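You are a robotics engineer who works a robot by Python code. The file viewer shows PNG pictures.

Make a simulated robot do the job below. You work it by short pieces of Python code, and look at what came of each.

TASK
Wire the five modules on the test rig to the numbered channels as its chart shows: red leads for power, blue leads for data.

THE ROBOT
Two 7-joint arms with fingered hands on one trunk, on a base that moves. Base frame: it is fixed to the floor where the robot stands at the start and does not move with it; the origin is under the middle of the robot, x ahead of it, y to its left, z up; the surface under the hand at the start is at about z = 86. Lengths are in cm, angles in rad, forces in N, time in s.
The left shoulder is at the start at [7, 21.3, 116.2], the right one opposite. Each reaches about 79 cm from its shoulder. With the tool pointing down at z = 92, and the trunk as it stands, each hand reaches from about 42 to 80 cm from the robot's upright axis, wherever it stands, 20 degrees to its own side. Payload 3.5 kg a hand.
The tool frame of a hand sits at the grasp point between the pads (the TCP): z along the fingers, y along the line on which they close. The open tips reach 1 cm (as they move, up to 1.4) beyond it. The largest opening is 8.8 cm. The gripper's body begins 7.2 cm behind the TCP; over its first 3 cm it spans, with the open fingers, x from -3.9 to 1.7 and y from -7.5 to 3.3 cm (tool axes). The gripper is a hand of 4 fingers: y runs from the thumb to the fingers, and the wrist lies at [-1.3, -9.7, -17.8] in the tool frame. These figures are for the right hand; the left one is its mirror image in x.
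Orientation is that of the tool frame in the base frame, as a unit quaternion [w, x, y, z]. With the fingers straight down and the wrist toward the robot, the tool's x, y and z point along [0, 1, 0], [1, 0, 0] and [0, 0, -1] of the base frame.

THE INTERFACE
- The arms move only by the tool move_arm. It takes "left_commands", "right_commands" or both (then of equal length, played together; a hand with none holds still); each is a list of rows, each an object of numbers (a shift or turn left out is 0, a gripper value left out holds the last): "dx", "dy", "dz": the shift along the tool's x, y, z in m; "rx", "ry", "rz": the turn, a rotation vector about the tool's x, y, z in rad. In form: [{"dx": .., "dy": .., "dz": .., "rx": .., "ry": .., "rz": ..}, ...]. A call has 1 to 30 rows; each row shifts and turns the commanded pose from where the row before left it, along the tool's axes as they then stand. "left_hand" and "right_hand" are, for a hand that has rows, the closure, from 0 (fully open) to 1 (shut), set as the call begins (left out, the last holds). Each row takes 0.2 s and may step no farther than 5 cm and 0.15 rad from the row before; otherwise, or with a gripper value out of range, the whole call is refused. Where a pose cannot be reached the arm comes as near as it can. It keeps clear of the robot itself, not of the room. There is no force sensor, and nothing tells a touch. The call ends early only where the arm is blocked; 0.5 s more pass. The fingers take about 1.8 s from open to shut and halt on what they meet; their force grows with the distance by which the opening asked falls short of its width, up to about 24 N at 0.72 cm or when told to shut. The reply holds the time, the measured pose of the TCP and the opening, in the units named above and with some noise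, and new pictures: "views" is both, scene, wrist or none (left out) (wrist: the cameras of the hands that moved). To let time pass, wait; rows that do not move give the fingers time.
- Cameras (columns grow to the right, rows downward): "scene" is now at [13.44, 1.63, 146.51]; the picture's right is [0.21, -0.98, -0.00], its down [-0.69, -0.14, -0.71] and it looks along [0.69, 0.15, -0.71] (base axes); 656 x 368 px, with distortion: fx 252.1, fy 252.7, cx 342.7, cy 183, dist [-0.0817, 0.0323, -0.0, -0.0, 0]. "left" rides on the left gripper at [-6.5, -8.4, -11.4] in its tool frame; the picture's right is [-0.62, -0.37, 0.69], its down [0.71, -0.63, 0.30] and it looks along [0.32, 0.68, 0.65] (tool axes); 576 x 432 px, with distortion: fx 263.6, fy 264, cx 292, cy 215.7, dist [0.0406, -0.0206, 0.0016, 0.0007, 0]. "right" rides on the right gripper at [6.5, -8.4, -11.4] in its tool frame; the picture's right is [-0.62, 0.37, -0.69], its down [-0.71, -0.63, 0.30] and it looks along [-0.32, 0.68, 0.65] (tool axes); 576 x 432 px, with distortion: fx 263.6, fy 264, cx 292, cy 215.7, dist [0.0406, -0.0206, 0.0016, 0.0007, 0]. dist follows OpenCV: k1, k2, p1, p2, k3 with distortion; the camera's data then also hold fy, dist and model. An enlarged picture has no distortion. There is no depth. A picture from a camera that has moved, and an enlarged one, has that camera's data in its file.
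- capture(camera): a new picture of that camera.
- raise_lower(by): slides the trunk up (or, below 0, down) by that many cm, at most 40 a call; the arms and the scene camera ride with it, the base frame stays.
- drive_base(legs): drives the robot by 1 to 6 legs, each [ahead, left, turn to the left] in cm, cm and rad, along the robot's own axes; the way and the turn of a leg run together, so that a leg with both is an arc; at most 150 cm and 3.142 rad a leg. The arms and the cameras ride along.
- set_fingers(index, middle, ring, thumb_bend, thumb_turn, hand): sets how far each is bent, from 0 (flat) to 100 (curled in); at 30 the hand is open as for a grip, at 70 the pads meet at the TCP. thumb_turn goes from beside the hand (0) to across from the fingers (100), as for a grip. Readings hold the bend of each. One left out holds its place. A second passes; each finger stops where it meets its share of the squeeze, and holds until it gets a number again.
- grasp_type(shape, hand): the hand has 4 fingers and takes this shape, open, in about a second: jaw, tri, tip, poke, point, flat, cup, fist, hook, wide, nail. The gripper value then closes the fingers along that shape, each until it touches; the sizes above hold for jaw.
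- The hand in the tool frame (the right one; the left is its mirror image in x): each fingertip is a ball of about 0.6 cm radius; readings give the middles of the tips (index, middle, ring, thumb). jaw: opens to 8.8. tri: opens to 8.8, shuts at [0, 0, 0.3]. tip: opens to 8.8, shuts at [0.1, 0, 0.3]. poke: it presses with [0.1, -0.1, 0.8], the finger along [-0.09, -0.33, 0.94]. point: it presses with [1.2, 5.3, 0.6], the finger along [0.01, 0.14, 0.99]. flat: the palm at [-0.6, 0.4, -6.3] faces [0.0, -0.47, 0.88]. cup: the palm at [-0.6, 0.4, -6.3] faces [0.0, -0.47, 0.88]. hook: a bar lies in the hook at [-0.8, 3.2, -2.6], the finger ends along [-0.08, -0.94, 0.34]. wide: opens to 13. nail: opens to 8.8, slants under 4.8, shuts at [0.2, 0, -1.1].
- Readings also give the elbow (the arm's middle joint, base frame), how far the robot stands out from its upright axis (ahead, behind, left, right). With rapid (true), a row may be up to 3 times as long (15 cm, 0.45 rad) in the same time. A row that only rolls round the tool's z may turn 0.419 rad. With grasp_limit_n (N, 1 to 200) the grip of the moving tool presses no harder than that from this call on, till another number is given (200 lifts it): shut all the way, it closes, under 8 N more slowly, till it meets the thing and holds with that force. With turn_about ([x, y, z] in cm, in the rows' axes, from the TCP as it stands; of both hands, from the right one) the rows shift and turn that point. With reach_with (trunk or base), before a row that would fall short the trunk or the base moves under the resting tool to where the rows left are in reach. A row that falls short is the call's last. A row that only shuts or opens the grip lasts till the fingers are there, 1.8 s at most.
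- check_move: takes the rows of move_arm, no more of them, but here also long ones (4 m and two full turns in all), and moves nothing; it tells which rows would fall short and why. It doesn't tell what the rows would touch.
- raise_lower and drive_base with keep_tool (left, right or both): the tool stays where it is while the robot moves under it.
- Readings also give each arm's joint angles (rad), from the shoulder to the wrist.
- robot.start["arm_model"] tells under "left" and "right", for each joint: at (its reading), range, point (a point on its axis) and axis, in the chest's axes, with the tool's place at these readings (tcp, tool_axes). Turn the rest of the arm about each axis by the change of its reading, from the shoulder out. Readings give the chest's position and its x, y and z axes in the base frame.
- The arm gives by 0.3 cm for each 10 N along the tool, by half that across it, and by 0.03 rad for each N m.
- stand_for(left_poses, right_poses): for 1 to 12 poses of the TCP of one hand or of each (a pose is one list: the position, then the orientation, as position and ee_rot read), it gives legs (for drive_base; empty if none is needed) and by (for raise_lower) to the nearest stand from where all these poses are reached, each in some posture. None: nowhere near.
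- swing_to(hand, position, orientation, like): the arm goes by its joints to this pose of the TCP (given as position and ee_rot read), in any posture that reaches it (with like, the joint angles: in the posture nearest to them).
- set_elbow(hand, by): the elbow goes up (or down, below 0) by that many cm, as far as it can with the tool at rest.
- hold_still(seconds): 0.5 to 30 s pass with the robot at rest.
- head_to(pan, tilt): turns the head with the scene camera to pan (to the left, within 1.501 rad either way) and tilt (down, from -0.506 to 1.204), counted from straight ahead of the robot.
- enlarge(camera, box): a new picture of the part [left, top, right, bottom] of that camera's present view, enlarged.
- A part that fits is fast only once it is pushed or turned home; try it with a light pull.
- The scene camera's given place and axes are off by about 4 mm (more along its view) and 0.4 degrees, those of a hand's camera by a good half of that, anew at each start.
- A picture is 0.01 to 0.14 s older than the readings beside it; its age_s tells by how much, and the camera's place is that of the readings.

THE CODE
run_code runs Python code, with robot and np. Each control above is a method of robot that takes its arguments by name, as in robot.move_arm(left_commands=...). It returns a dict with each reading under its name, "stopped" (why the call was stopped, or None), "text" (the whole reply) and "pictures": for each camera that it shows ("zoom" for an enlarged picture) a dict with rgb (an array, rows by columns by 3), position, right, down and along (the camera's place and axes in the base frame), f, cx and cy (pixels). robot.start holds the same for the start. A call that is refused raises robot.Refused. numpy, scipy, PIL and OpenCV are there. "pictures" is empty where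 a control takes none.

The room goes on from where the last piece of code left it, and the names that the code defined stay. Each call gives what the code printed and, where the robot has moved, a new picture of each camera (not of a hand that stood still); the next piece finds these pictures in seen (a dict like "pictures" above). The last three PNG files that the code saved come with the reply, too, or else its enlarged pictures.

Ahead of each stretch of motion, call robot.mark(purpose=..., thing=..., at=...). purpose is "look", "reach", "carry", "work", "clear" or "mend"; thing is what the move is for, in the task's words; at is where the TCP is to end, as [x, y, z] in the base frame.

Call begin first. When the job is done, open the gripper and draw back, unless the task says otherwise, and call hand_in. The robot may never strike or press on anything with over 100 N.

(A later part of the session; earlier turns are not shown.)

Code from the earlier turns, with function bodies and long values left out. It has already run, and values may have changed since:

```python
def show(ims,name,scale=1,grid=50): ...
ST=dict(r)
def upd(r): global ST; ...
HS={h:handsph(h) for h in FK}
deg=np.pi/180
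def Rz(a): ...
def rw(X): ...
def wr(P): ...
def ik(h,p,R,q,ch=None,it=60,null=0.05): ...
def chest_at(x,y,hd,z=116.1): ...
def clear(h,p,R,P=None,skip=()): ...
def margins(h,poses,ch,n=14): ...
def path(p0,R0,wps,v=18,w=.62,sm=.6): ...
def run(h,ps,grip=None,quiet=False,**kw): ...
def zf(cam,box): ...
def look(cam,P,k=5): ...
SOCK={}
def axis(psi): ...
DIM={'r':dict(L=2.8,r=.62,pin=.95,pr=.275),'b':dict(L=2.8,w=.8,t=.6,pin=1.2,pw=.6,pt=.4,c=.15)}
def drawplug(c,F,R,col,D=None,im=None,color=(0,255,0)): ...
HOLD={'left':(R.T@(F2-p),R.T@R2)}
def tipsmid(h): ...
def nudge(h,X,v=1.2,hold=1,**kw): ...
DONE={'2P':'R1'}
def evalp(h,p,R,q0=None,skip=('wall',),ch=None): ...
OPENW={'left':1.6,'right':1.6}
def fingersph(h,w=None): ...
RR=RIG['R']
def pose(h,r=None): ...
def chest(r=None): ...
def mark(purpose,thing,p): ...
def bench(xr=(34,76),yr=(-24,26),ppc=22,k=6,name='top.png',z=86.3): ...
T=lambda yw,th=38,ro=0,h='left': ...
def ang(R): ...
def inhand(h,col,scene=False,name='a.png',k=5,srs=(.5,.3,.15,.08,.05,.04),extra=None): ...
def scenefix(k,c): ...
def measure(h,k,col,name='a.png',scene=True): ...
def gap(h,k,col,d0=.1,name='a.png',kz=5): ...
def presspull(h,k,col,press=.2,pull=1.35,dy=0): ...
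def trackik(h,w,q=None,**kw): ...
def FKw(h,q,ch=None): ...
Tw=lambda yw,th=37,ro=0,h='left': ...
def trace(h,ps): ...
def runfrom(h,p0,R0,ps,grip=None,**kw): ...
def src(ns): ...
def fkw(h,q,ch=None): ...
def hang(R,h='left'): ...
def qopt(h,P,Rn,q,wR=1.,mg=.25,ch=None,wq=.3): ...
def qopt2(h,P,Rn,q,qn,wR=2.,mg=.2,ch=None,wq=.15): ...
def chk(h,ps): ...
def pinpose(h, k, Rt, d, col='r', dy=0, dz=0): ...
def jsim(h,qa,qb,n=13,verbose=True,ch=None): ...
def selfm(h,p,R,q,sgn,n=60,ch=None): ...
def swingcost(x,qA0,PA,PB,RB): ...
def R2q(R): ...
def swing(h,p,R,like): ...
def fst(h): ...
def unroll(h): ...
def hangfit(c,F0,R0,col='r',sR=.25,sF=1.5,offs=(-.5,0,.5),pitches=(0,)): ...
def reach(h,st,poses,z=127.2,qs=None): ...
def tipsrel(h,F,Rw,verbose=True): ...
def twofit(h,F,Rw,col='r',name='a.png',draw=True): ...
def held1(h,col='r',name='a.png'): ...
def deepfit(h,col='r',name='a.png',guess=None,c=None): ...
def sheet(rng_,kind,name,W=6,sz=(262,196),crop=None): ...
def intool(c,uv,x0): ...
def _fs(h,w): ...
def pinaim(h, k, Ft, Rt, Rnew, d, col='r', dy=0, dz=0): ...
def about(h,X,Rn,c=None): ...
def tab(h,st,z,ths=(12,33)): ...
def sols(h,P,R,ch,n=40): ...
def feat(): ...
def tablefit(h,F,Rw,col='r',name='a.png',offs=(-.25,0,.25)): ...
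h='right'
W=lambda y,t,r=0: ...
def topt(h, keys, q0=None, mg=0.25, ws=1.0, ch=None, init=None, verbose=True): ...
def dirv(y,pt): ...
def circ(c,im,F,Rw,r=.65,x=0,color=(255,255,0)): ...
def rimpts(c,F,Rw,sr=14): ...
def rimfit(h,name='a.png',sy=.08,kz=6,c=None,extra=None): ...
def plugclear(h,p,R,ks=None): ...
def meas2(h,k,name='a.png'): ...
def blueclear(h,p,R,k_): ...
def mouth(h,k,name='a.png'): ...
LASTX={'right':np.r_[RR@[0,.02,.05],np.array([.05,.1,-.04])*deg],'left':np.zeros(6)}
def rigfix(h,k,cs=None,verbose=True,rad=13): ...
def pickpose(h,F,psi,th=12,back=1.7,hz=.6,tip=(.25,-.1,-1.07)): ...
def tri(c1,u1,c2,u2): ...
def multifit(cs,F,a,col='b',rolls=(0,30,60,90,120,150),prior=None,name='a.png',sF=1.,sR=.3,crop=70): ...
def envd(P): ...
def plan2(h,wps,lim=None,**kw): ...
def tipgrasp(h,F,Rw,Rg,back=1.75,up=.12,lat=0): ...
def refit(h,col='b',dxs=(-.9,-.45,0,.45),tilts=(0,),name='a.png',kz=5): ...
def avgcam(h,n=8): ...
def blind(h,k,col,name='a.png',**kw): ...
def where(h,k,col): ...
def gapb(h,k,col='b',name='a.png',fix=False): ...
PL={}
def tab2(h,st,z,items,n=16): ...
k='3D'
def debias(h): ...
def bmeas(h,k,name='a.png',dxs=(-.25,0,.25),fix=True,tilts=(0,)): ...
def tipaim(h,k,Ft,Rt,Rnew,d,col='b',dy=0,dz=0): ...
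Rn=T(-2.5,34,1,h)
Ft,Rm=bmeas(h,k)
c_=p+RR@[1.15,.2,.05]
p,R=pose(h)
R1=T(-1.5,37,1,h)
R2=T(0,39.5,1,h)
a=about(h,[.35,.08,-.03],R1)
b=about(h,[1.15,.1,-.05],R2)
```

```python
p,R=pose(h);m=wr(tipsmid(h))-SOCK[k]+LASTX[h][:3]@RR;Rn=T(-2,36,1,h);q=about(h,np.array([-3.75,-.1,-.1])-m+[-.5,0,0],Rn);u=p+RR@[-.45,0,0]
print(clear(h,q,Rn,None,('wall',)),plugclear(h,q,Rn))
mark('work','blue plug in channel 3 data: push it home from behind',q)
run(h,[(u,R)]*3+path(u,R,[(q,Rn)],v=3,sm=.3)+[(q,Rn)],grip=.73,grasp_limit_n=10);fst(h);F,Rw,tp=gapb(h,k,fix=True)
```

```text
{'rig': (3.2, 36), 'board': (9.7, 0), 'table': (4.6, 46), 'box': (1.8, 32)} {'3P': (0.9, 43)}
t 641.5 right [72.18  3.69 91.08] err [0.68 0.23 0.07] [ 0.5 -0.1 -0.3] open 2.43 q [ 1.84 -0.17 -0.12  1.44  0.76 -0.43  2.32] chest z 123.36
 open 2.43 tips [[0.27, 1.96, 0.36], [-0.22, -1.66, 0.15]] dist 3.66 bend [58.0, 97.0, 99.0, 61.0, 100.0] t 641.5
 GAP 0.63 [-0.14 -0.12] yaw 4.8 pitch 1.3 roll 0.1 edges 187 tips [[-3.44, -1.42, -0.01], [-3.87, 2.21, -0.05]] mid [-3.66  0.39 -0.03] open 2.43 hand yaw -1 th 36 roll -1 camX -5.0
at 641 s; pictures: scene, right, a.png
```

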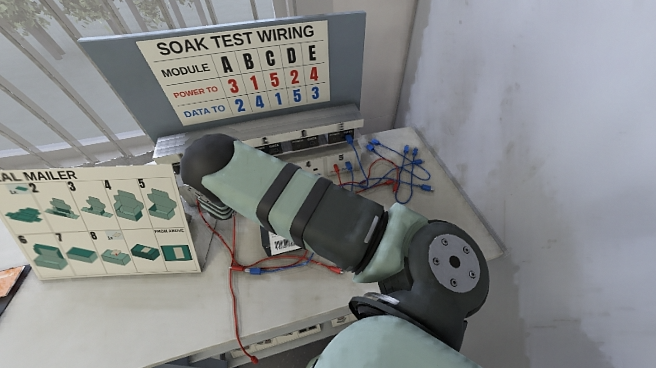

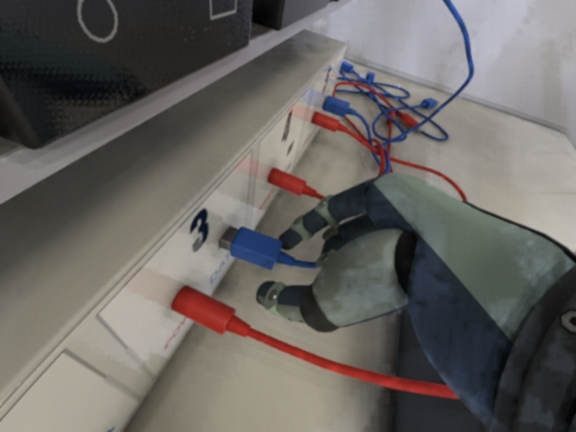

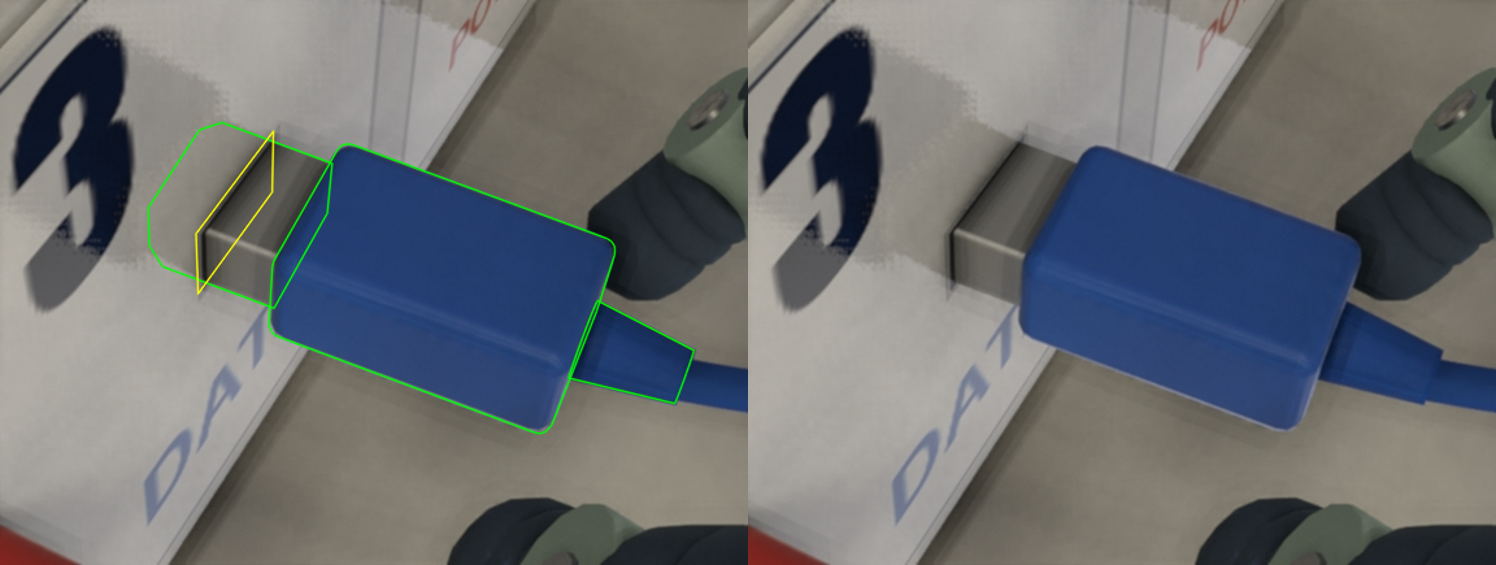

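```python
nudge(h,[-.6,-.45,0],v=2,hold=0)
r=upd(robot.move_arm(right_commands=[{}]*4,right_hand=.96,grasp_limit_n=12));fst(h);F,Rw,tp=gapb(h,k,fix=True)
```

```text
t 642.5 right [71.6   3.2  91.18] err [-0.03  0.02  0.1 ] [-0.   0.3 -0. ] open 2.3 q [ 1.86 -0.16 -0.1   1.48  0.77 -0.41  2.34] chest z 123.36
 open 0.38 tips [[0.22, 0.58, 0.33], [-0.01, -0.9, 0.22]] dist 1.50 bend [69.0, 99.0, 100.0, 67.0, 100.0] t 645.0
 GAP 0.62 [-0.05 -0.16] yaw -0.2 pitch 2.1 roll 0.1 edges 180 tips [[-4.01, -0.66, 0.05], [-4.22, 0.83, 0.04]] mid [-4.12  0.09  0.05] open 0.38 hand yaw -1 th 36 roll -1 camX -5.6
at 645 s; pictures: scene, right, a.png
```

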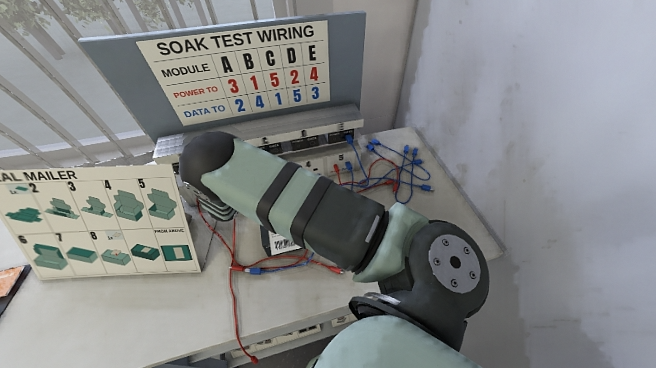

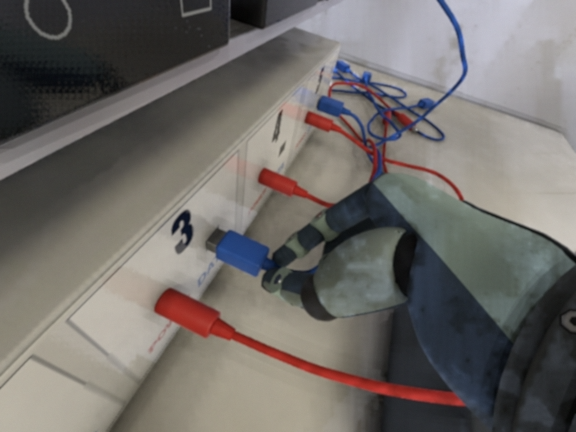

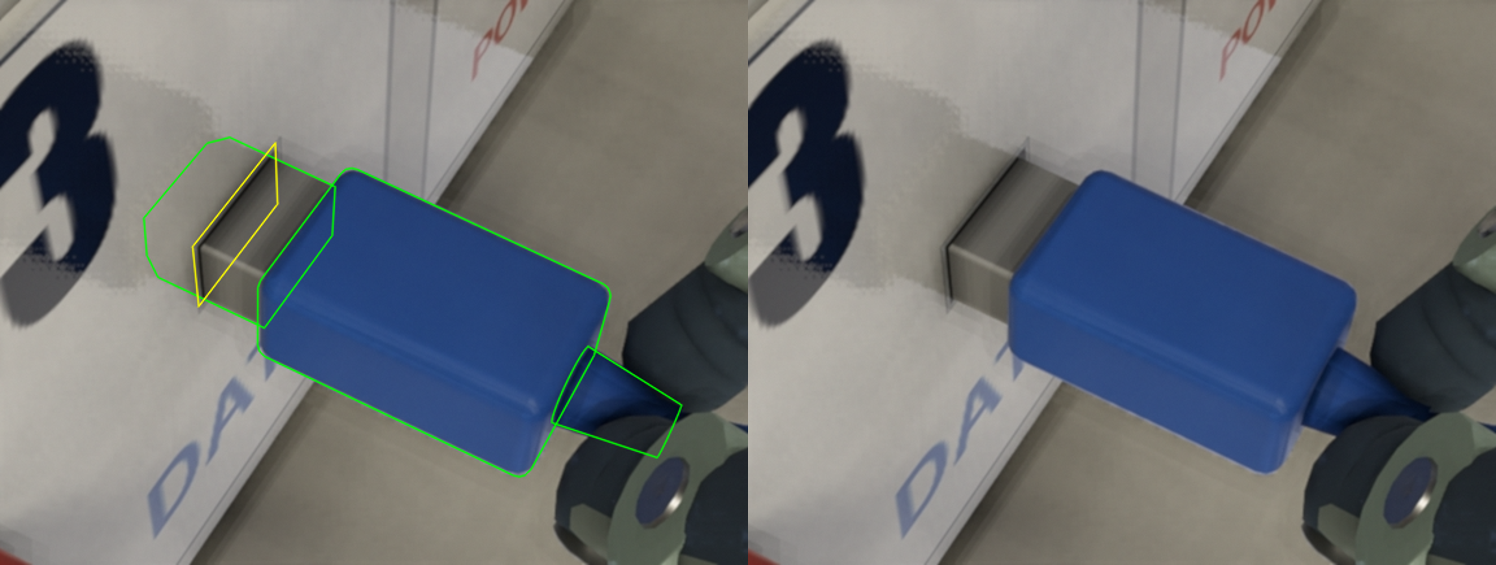

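```python
nudge(h,[1.3,-.03,0],v=1.3);fst(h);F,Rw,tp=gapb(h,k,fix=True)
```

```text
t 647.0 right [72.3   3.15 91.12] err [-0.61 -0.13 -0.07] [-0.1 -0.6 -0. ] open 0.18 q [ 1.84 -0.15 -0.13  1.44  0.76 -0.44  2.3 ] chest z 123.28
 open 0.18 tips [[0.05, 0.77, 0.38], [-0.21, -0.85, 0.21]] dist 1.65 bend [67.0, 94.0, 96.0, 68.0, 100.0] t 647.0
 GAP 0.39 [-0.11 -0.21] yaw 2.6 pitch 4.2 roll -0.4 edges 148 tips [[-3.64, -0.88, -0.13], [-3.91, 0.74, -0.11]] mid [-3.77 -0.07 -0.12] open 0.18 hand yaw -1 th 36 roll -1 camX -4.7
at 647 s; pictures: scene, right, a.png
```

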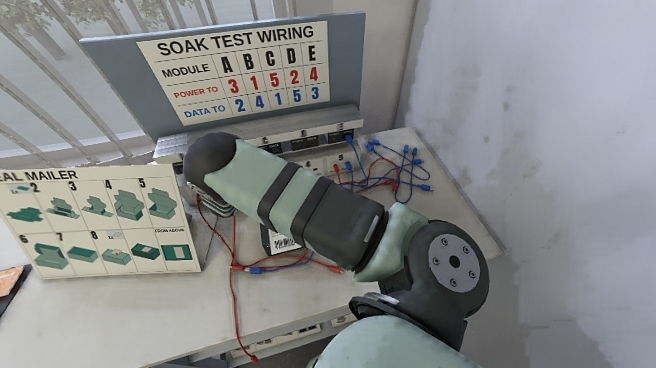

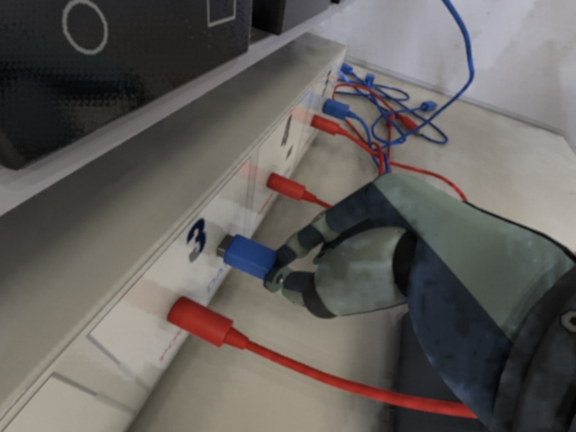

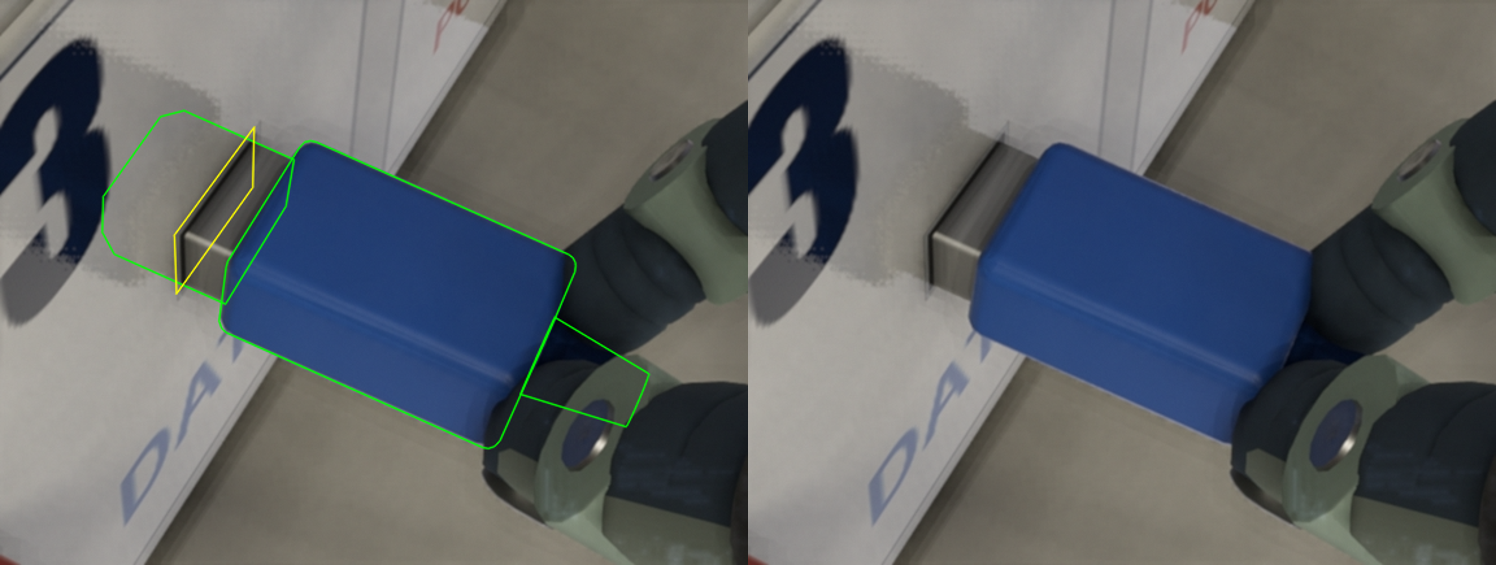

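```python
nudge(h,[.45,.15,.25],v=1.);fst(h);F,Rw,tp=gapb(h,k,fix=True)
```

```text
t 648.3 right [72.66  3.4  91.35] err [-0.07  0.06 -0.02] [-0.1 -0.   0.1] open 0.23 q [ 1.83 -0.15 -0.13  1.42  0.76 -0.45  2.29] chest z 123.27
 open 0.23 tips [[0.1, 0.8, 0.35], [-0.07, -0.78, 0.15]] dist 1.60 bend [66.0, 93.0, 96.0, 68.0, 100.0] t 648.3
 GAP 0.07 [-0.06 -0.13] yaw 1.4 pitch 2.8 roll 0.2 edges 134 tips [[-3.24, -0.83, 0.01], [-3.45, 0.75, 0.1]] mid [-3.35 -0.04  0.05] open 0.23 hand yaw -2 th 36 roll -1 camX -4.4
at 648 s; pictures: scene, right, a.png
```

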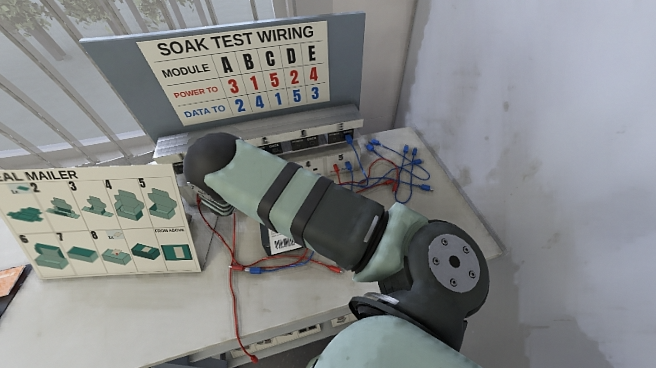

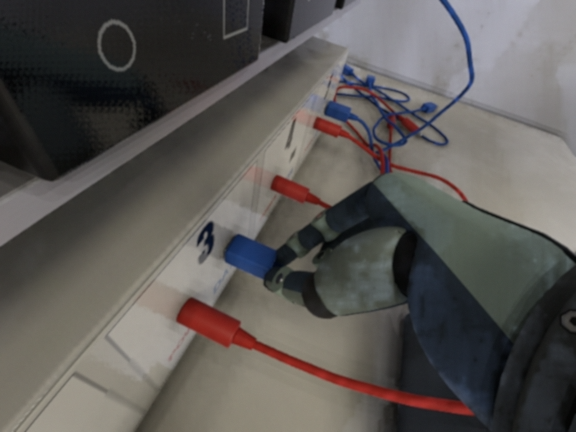

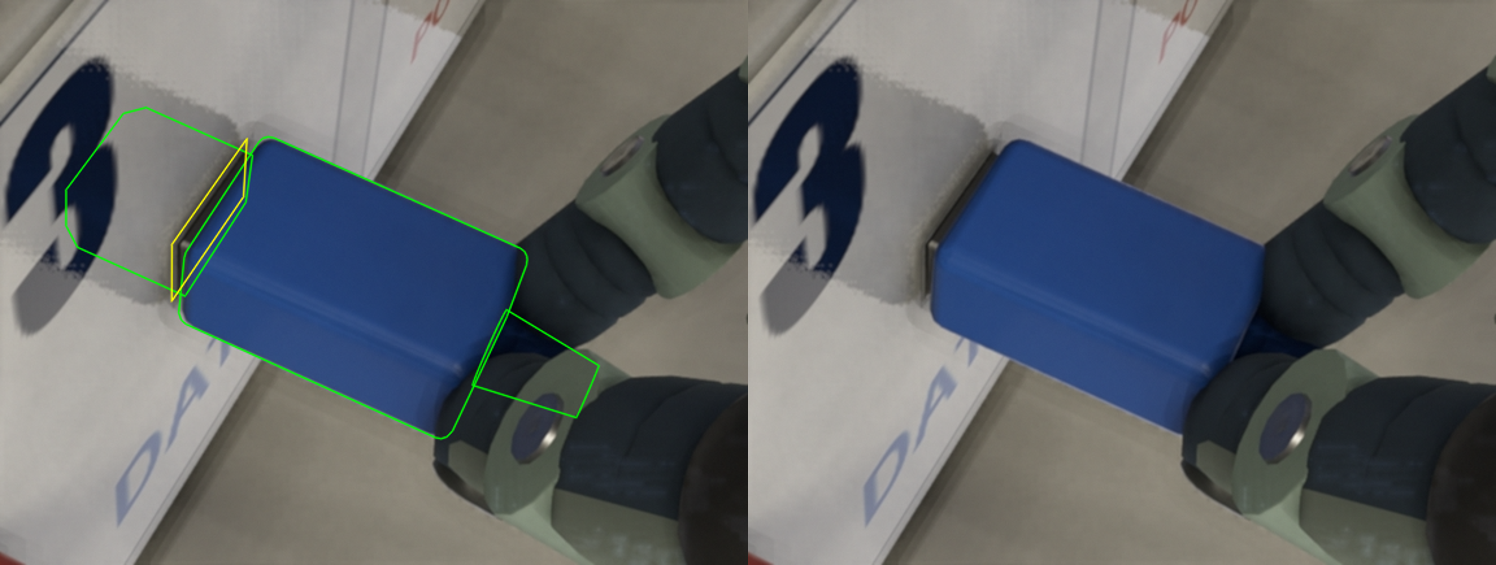

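```python
mark('work','press and light pull on the blue plug in channel 3',pose(h)[0])
nudge(h,[.35,.03,.1],v=1.);F,Rw,tp=gapb(h,k,name='b.png',fix=True)
nudge(h,[-1.6,0,0],v=2.2,hold=0);fst(h);F,Rw,tp=gapb(h,k,fix=True)
cs=bench((45,98),(-58,-10),ppc=22,name='top.png')
```

```text
t 649.1 right [72.73  3.39 91.49] err [-0.28 -0.08  0.04] [ 0.  -0.1  0. ] open 0.23 q [ 1.83 -0.15 -0.13  1.4   0.76 -0.46  2.28] chest z 123.34
 (face match failed, last correction used)
 GAP -0.02 [-0.15 -0.17] yaw 1.1 pitch 2.5 roll 0.3 edges 133 tips [[-3.17, -0.85, 0.15], [-3.38, 0.74, 0.24]] mid [-3.28 -0.06  0.19] open 0.23 hand yaw -2 th 35 roll -1 camX -4.3
t 650.4 right [72.1   3.22 91.46] err [ 0.96 -0.01 -0.03] [ 0.3  0.6 -0.2] open 0.18 q [ 1.86 -0.16 -0.11  1.46  0.77 -0.42  2.32] chest z 123.28
 open 0.18 tips [[0.05, 0.76, 0.42], [0.0, -0.79, 0.21]] dist 1.56 bend [68.0, 93.0, 96.0, 68.0, 100.0] t 650.4
 GAP -0.03 [-0.06 -0.13] yaw -0.3 pitch 0.4 roll -0.2 edges 165 tips [[-3.58, -0.75, 0.06], [-3.71, 0.8, 0.23]] mid [-3.65  0.02  0.15] open 0.18 hand yaw -1 th 36 roll -1 camX -5.0
at 650 s; pictures: scene, right, b.png, a.png, top.png
```

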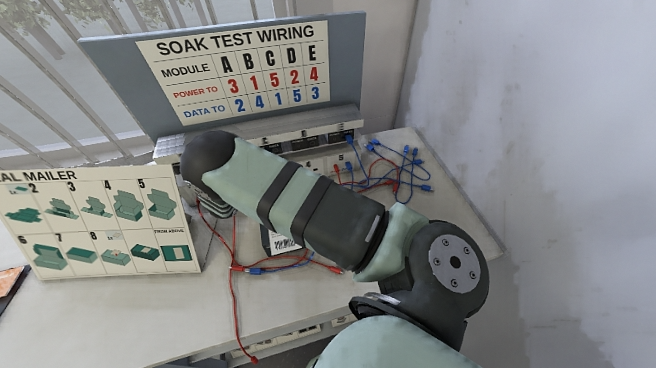

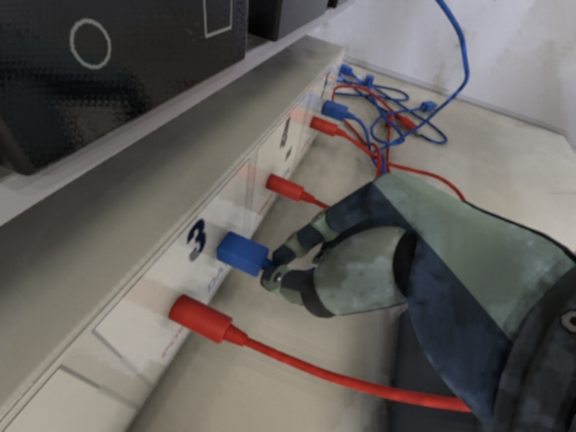

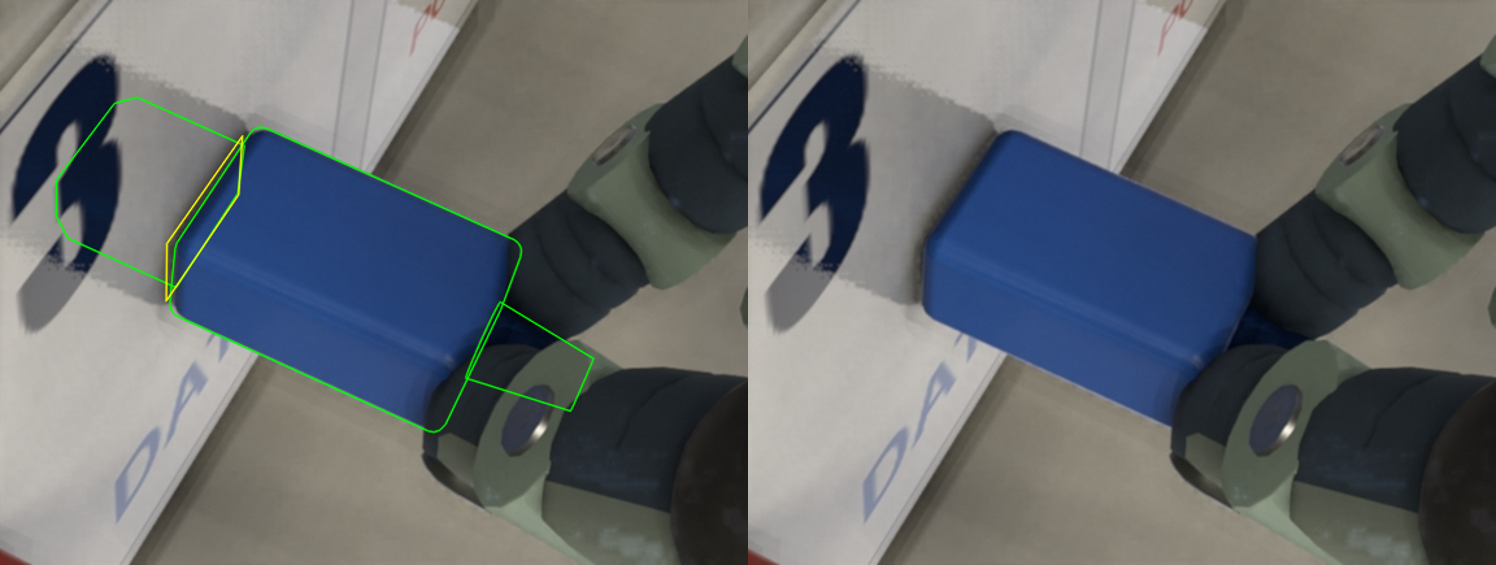

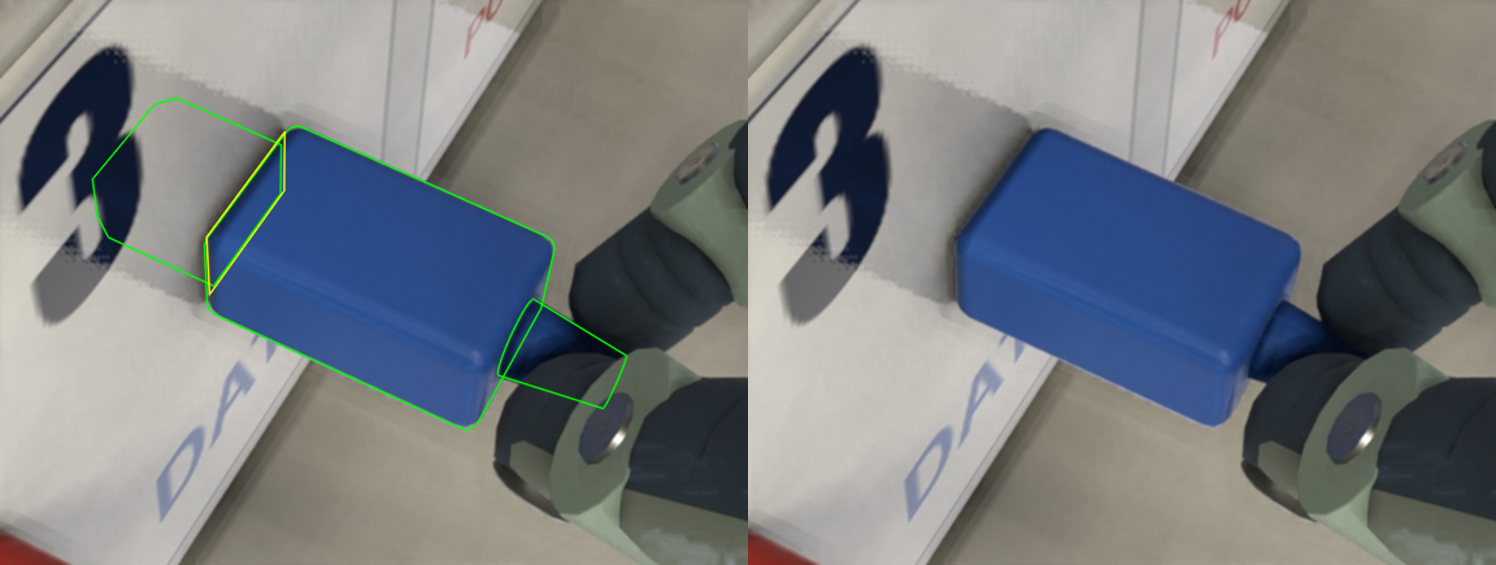

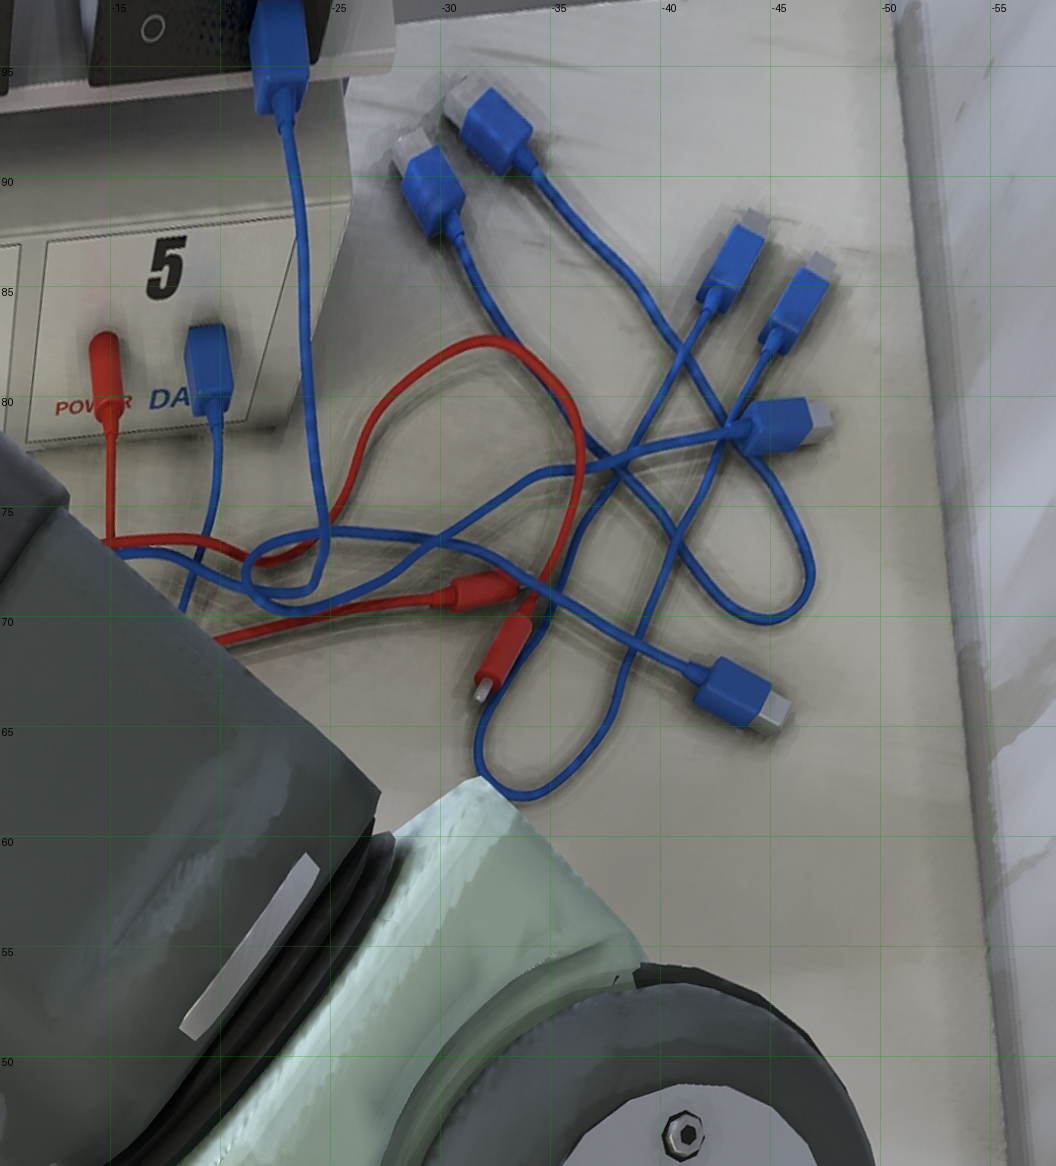

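```python
DONE['3D']='A'
z1=zf(h,[325,50,475,200]);z2=zf('scene',[335,150,444,211]);show([z1],'a.png',scale=2.2,grid=0);show([z2],'b.png',scale=2,grid=0)
for nm,(x,y,a) in dict(P4=(78.8,-46.3,-85),P2=(65.9,-44.5,-116)).items():
    F=np.array([x,y,86.65]);cs_=[look('scene',[F],6),look(h,[F],6)]
    print(nm);PL[nm]=multifit(cs_,F,axis(a*deg),rolls=(0,45,90,135),prior=lambda F,R:[(F[2]-R[2,0]*1.4-86.7)/.3],name=None)
    F,Rw=PL[nm]
    for th in (10,22,35): print(' th',th);sols('right',F-Rw[:,0]*1.8+[0,0,.4],Tw(np.arctan2(Rw[1,0],Rw[0,0])/deg,th,0,'right'),chest())
```

```text
P4
  39 [ 77.86 -46.02  87.02] yaw -96 pitch 6 roll -11
  37 [ 78.19 -46.11  86.94] yaw -87 pitch 5 roll -10
  36 [ 78.29 -46.1   86.67] yaw -84 pitch -6 roll 81
 th 10
 th 22
 th 35
P2
  83 [ 65.34 -44.08  86.88] yaw -118 pitch -2 roll -1
  58 [ 65.56 -44.23  86.65] yaw -113 pitch -6 roll 78
  50 [ 65.49 -44.09  86.56] yaw -111 pitch -13 roll 51
 th 10
    [ 1.13  1.3   0.3   0.42 -0.5  -1.69 -2.64] m 0.32 elbow [ 53. -32. 117.]
    [ 1.17  1.16  0.2   0.38  0.54 -1.71  2.71] m 0.29 elbow [ 55. -29. 116.]
 th 22
    [ 1.12  1.19  0.18  0.36 -0.37 -1.73 -2.62] m 0.28 elbow [ 54. -30. 116.]
 th 35
at 650 s; pictures: a.png, b.png
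```

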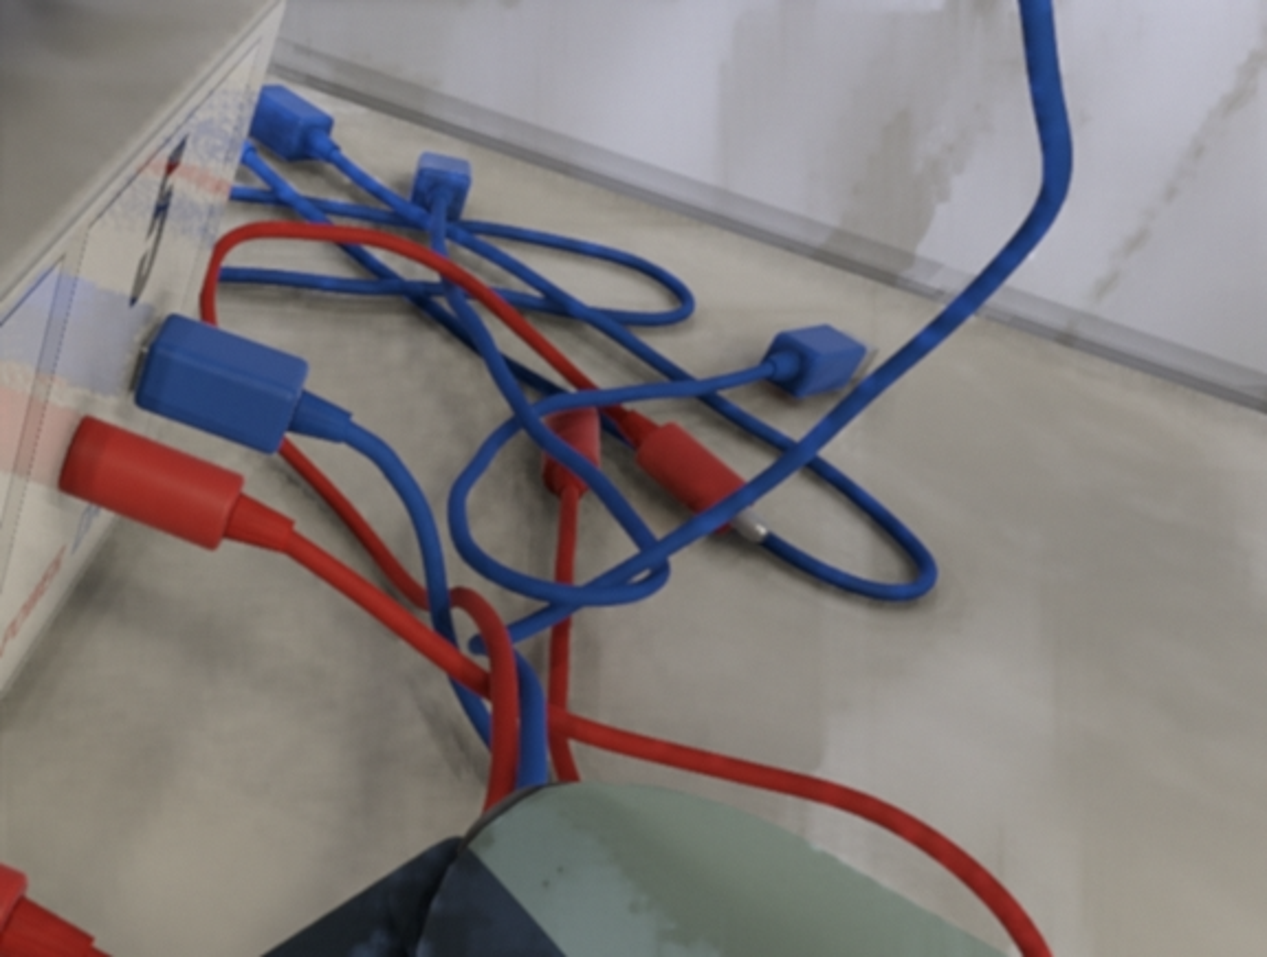

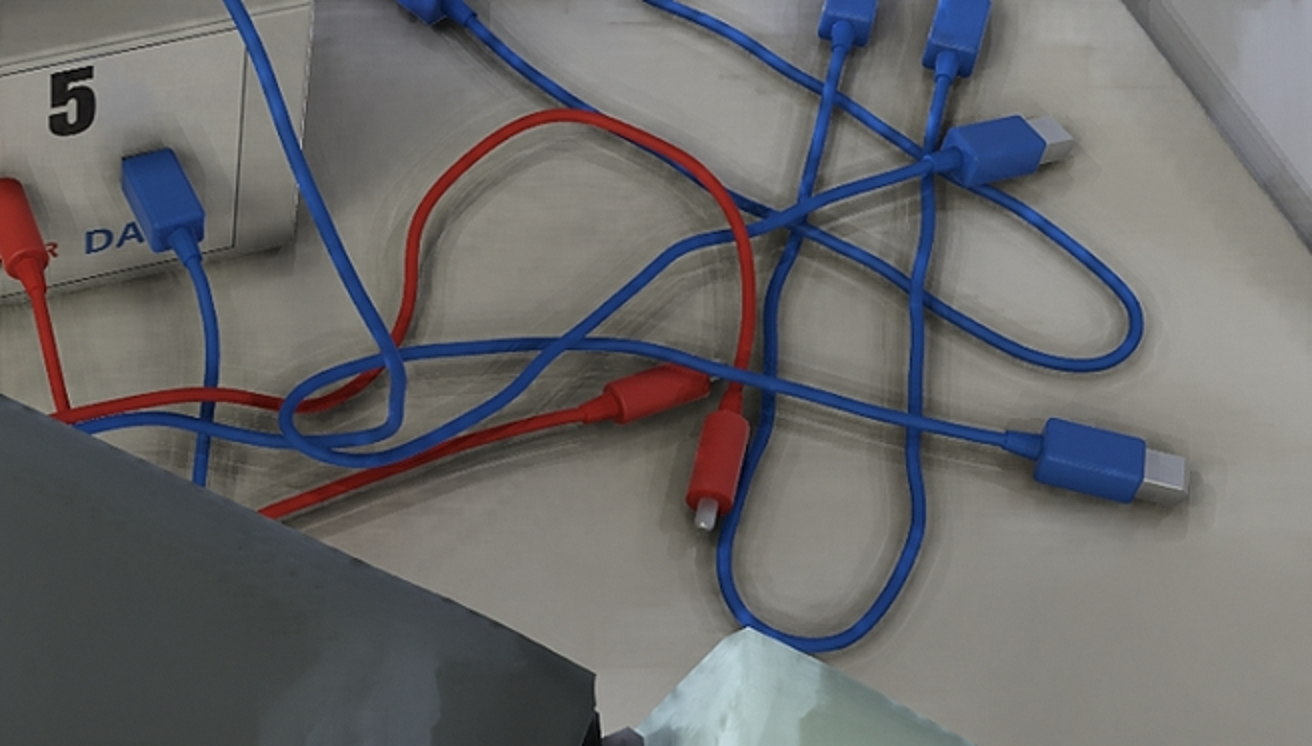

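```python
def yawtab(h,ch,P,th,ys=np.arange(-180,180,20)):
    ps_=[(np.array([*P,87.1 if th>20 else 85.6]),Tw(a,th,0,h)) for a in ys];m=margins(h,ps_,ch,n=14)
    ok=[min(v[0] for k_,v in clear(h,*q).items() if k_!='table')>.8 for q in ps_]
    print(' ',h,P,'th',th,' '.join('%d(%.1f)'%(a,v) for a,v,o in zip(ys,m,ok) if v>.1 and o))
for hd in (-.8,-1.1):
    print(hd);ch=chest_at(8.2,-12.5,hd,120)
    for P in ((66,-43),(78,-44),(71,-32),(60,-25),(46,-9),(50,15)): yawtab('left',ch,P,35)
print('right now')
for P in ((66,-43),(60,-36),(72,-33),(60,-22)): yawtab('right',chest(),P,35)
```

```text
-0.8
  left (66, -43) th 35 -160(0.8) -140(1.2) -120(1.0) -100(0.9) -80(0.7) -60(0.5) -40(0.2) -20(0.2)
  left (78, -44) th 35 -120(0.7) -100(1.0) -80(0.9) -60(0.7) -40(0.4)
  left (71, -32) th 35 -120(1.0) -100(0.8) -80(0.7) -60(0.6) -40(0.5) -20(0.3) 0(0.1) 20(0.3)
  left (60, -25) th 35 -180(1.1) -160(0.9) -140(0.7) -120(0.5) -100(0.3) -80(0.3) -60(0.3) -40(0.3) -20(0.3) 0(0.3) 20(0.2) 40(0.2) 60(0.3) 80(0.4) 100(0.3) 120(0.4)
  left (46, -9) th 35 40(0.1) 60(0.3) 80(0.3) 100(0.5) 120(0.6) 140(0.6) 160(0.5)
  left (50, 15) th 35 -120(0.5) -100(0.4) -80(0.4) -60(0.3) -40(0.1)
-1.1
  left (66, -43) th 35 -180(0.8) -160(1.2) -140(1.0) -120(0.8) -100(0.7) -80(0.6) -60(0.5) -40(0.5) -20(0.4)
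  left (78, -44) th 35 -140(0.4) -120(1.1) -100(1.1) -80(1.1) -60(0.8) -40(0.6)
  left (71, -32) th 35 -120(0.8) -100(0.7) -80(0.5) -60(0.6) -40(0.6) -20(0.5) 0(0.5) 20(0.4) 40(0.4)
  left (60, -25) th 35 -180(0.9) -160(0.7) -140(0.5) -120(0.4) -100(0.2) -80(0.1) -60(0.1) -40(0.2) -20(0.4) 0(0.3) 20(0.3) 40(0.3) 60(0.5) 80(0.6) 100(0.6) 120(0.6)
  left (46, -9) th 35 40(0.1) 60(0.2) 80(0.3) 100(0.4) 120(0.5) 140(0.5) 160(0.5)
  left (50, 15) th 35 -120(0.2) -100(0.2) -80(0.2) -60(0.2) -40(0.1) -20(0.1)
right now
  right (66, -43) th 35 -100(0.5) -80(0.5) -60(0.6) -40(0.7) -20(0.7) 0(0.6) 20(0.6) 40(0.7) 60(0.6)
  right (60, -36) th 35 -180(0.5) -160(0.4) -140(0.5) -120(0.6) -100(0.5) -80(0.5) -60(0.4) -40(0.4) -20(0.4) 0(0.3) 20(0.3) 40(0.4) 60(0.6) 80(0.6) 100(0.6) 120(0.6) 160(0.6)
  right (72, -33) th 35 -20(0.7) 0(0.7) 20(0.6) 40(0.7) 60(0.7) 80(0.7) 100(0.6) 120(0.8)
  right (60, -22) th 35 -180(0.8) -160(0.7) -100(0.8) -80(0.5) -60(0.3) -40(0.3) -20(0.3) 0(0.3) 20(0.2) 40(0.2) 60(0.3) 80(0.4) 100(0.6) 120(0.7) 140(0.8) 160(0.9)
at 650 s; pictures: none, as the robot has not moved
```

```python
F_,R_=PL['P2'];F_=np.array([F_[0],F_[1],86.62]);R_=Rz(-118*deg);OPENW[h]=2.6
for yw in (-118,-110,-103):
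  o=[]
  for th in (22,28,33):
    Rg=W(yw,th,0);pg=F_-R_[:,0]*1.8+[0,0,.2]-Rg@[0,0,.3];e,m,c_,q=evalp(h,pg,Rg,q0=[1.4,.9,-.1,.6,.6,-1.4,2.6],skip=());o.append('th%d e%.1f m%.2f wall%.1f rig%.1f q%s'%(th,e,m,c_['wall'][0],c_['rig'][0],q.round(1)))
  print(yw,' | '.join(o))
```

```text
-118 th22 e0.2 m0.01 wall3.4 rig8.6 q[ 1.   1.1  0.2  0.3  0.4 -1.8  3. ] | th28 e4.7 m0.01 wall4.6 rig8.0 q[ 1.   1.1  0.2  0.2  0.2 -1.8  3. ] | th33 e7.4 m0.01 wall5.7 rig7.3 q[ 0.9  1.   0.2  0.1  0.2 -1.9  3. ]
-110 th22 e0.0 m0.32 wall4.4 rig6.0 q[ 1.2  1.  -0.   0.4  0.6 -1.7  2.7] | th28 e0.0 m0.21 wall5.7 rig4.9 q[ 1.1  1.  -0.   0.4  0.6 -1.7  2.8] | th33 e0.0 m0.09 wall6.9 rig4.3 q[ 1.1  1.  -0.1  0.3  0.5 -1.7  2.9]
-103 th22 e0.0 m0.45 wall5.4 rig4.3 q[ 1.3  1.  -0.1  0.5  0.8 -1.6  2.5] | th28 e0.0 m0.43 wall6.8 rig3.1 q[ 1.2  0.9 -0.1  0.5  0.8 -1.6  2.5] | th33 e0.0 m0.39 wall8.0 rig2.3 q[ 1.2  0.9 -0.1  0.4  0.8 -1.6  2.6]
at 650 s; pictures: none, as the robot has not moved
```

```python
p,R=pose(h);Rg=W(-107,28,0);pg=F_-R_[:,0]*1.8+[0,0,.2]-Rg@[0,0,.3]
def cableclear(h,ps,poly):
    Pp=np.concatenate([np.linspace(a,b,8) for a,b in zip(poly[:-1],poly[1:])]);o=(99,0,0);S=np.r_[HS[h],fingersph(h)]
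    for i,(p_,R__) in enumerate(ps):
        d=np.linalg.norm((S[:,:3]@R__.T+p_)[:,None]-Pp[None],axis=2).min(1)-S[:,3]
        if d.min()<o[0]: o=(round(float(d.min()),1),int(d.argmin()),i)
    return o
CA=rw(np.array([[0,-24.1,16.5],[-5,-24.1,16.3],[-8.5,-24.7,14.5],[-10,-26,9],[-9,-27.5,3.]]))
wps=[(p+RR@[-1.2,-.5,3.5],R,7),((66,-8,100),W(-8,30),13),((63,-24,101),W(-45,26),14),((63.5,-38,97),W(-88,26),13),(pg+[-.6,-1.3,3.2],Rg,9)]
ps=plan2(h,wps,w=.68);trace(h,ps);print(cableclear(h,ps,CA))
```

```text
sim rows 28 err 0.01 margin 0.27 q [ 1.37  0.98 -0.23  0.57  0.8  -1.6   2.52] elbow [ 56. -24. 117.] {'rig': (2.2, 49, 23), 'board': (9.9, 49, 0), 'table': (4.3, 43, 27), 'wall': (5.0, 36, 27), 'box': (2.5, 32, 0)} 
check: every row is in reach 
0.27/1 0.30/1 0.32/1 0.34/1 0.38/1 0.42/1 0.45/4 0.44/4 0.44/4 0.44/4 0.44/4 0.44/4 0.45/4 0.45/4 0.46/4 0.47/4 0.48/4 0.48/4 0.48/4 0.48/4 0.47/4 0.47/4 0.48/4 0.51/4 0.55/4 0.50/5 0.43/5 0.41/5
(4.5, 43, 14)
at 650 s; pictures: scene
```

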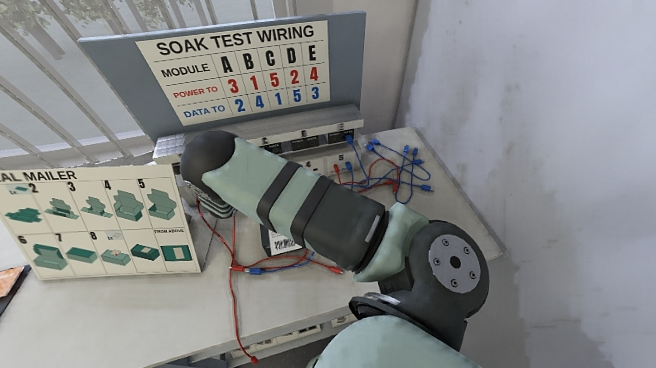

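```python
def armclear(h,ps,poly=None,keys=('rig','wall')):
    q=np.array(ST[h+'_joint angles']);o=[]
    Pp=None if poly is None else np.concatenate([np.linspace(a,b,8) for a,b in zip(poly[:-1],poly[1:])])
    for p_,R__ in ps:
        q,e,P=ik(h,p_,R__,q,it=25,null=.1);A=np.r_[[P[5]],[P[4]+(P[3]-P[4])*t for t in(0,.2,.4,.6,.8,1)]];E=envd(A)
        o.append('/'.join('%.0f'%E[k_].min() for k_ in keys)+('' if poly is None else '/%.0f'%np.linalg.norm(A[:,None]-Pp[None],axis=2).min()))
    print('arm axis to',keys,'cable:',' '.join(o))
wps=[(p+RR@[-1.2,-.5,3.5],R,7),((66,-8,100),W(-8,30),13),((62,-25,101),W(-35,26),14),((62,-43,98),W(-70,24),13),((64,-45,93),W(-100,26),10),(pg+[-.6,-1.3,3.2],Rg,9)]
ps=plan2(h,wps,w=.68);armclear(h,ps+[(pg,Rg)],CA);print(cableclear(h,ps,CA))
```

```text
sim rows 30 err 0.01 margin 0.27 q [ 1.38  0.98 -0.24  0.58  0.78 -1.59  2.53] elbow [ 57. -24. 118.] {'rig': (2.8, 36, 0), 'board': (9.9, 49, 0), 'table': (4.3, 43, 29), 'wall': (4.7, 36, 26), 'box': (2.5, 32, 0)} 
check: every row is in reach 
arm axis to ('rig', 'wall') cable: 15/63/33 15/62/33 16/62/33 16/61/33 17/60/33 17/59/32 18/57/31 19/56/30 19/54/29 20/53/28 20/51/26 19/49/25 19/48/23 19/46/22 19/44/21 19/42/19 18/40/18 17/37/16 16/34/16 15/31/15 14/28/16 14/25/17 14/23/17 12/21/16 11/19/15 10/17/15 9/16/14 9/16/13 9/16/13 9/16/13 8/18/11
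(5.4, 43, 13)
at 650 s; pictures: scene
```

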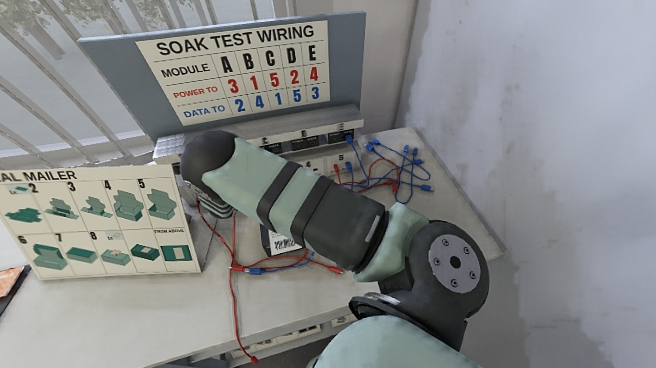

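```python
mark('reach','blue lead for channel 4 data',ps[-1][0]);run(h,[(p,R)]*2+ps+[ps[-1]],grip=.71,grasp_limit_n=8);fst(h)
ca=look(h,[F_-R_[:,0]],4);F_,R_=multifit([ca],F_,R_[:,0],rolls=(0,),prior=lambda F,R:[(F[2]-R[2,0]*1.4-86.62)/.08,R[2,0]/.05,R[2,1]/.1]);tipsrel(h,F_,R_);show([drawplug(ca,F_,R_,'b')],'a.png',scale=1.3,grid=0)
```

```text
t 659.0 right [ 65.41 -43.4   90.38] err [-0.22  0.26  0.1 ] [ 0.  -0.1  0.4] open 2.63 q [ 1.59  0.99 -0.35  0.78  0.6  -1.48  2.72] chest z 123.17
 open 2.63 tips [[-0.05, 1.73, 0.34], [-0.03, -1.84, 0.16]] dist 3.57 bend [59.0, 93.0, 95.0, 59.0, 100.0] t 659.0
  65 [ 65.47 -44.2   86.53] yaw -116 pitch -1 roll 1
 tips vs plug [[-0.39, -2.1, 3.51], [-1.01, 1.42, 3.67]] mid [-0.7  -0.34  3.59]
at 659 s; pictures: scene, right, a.png
```

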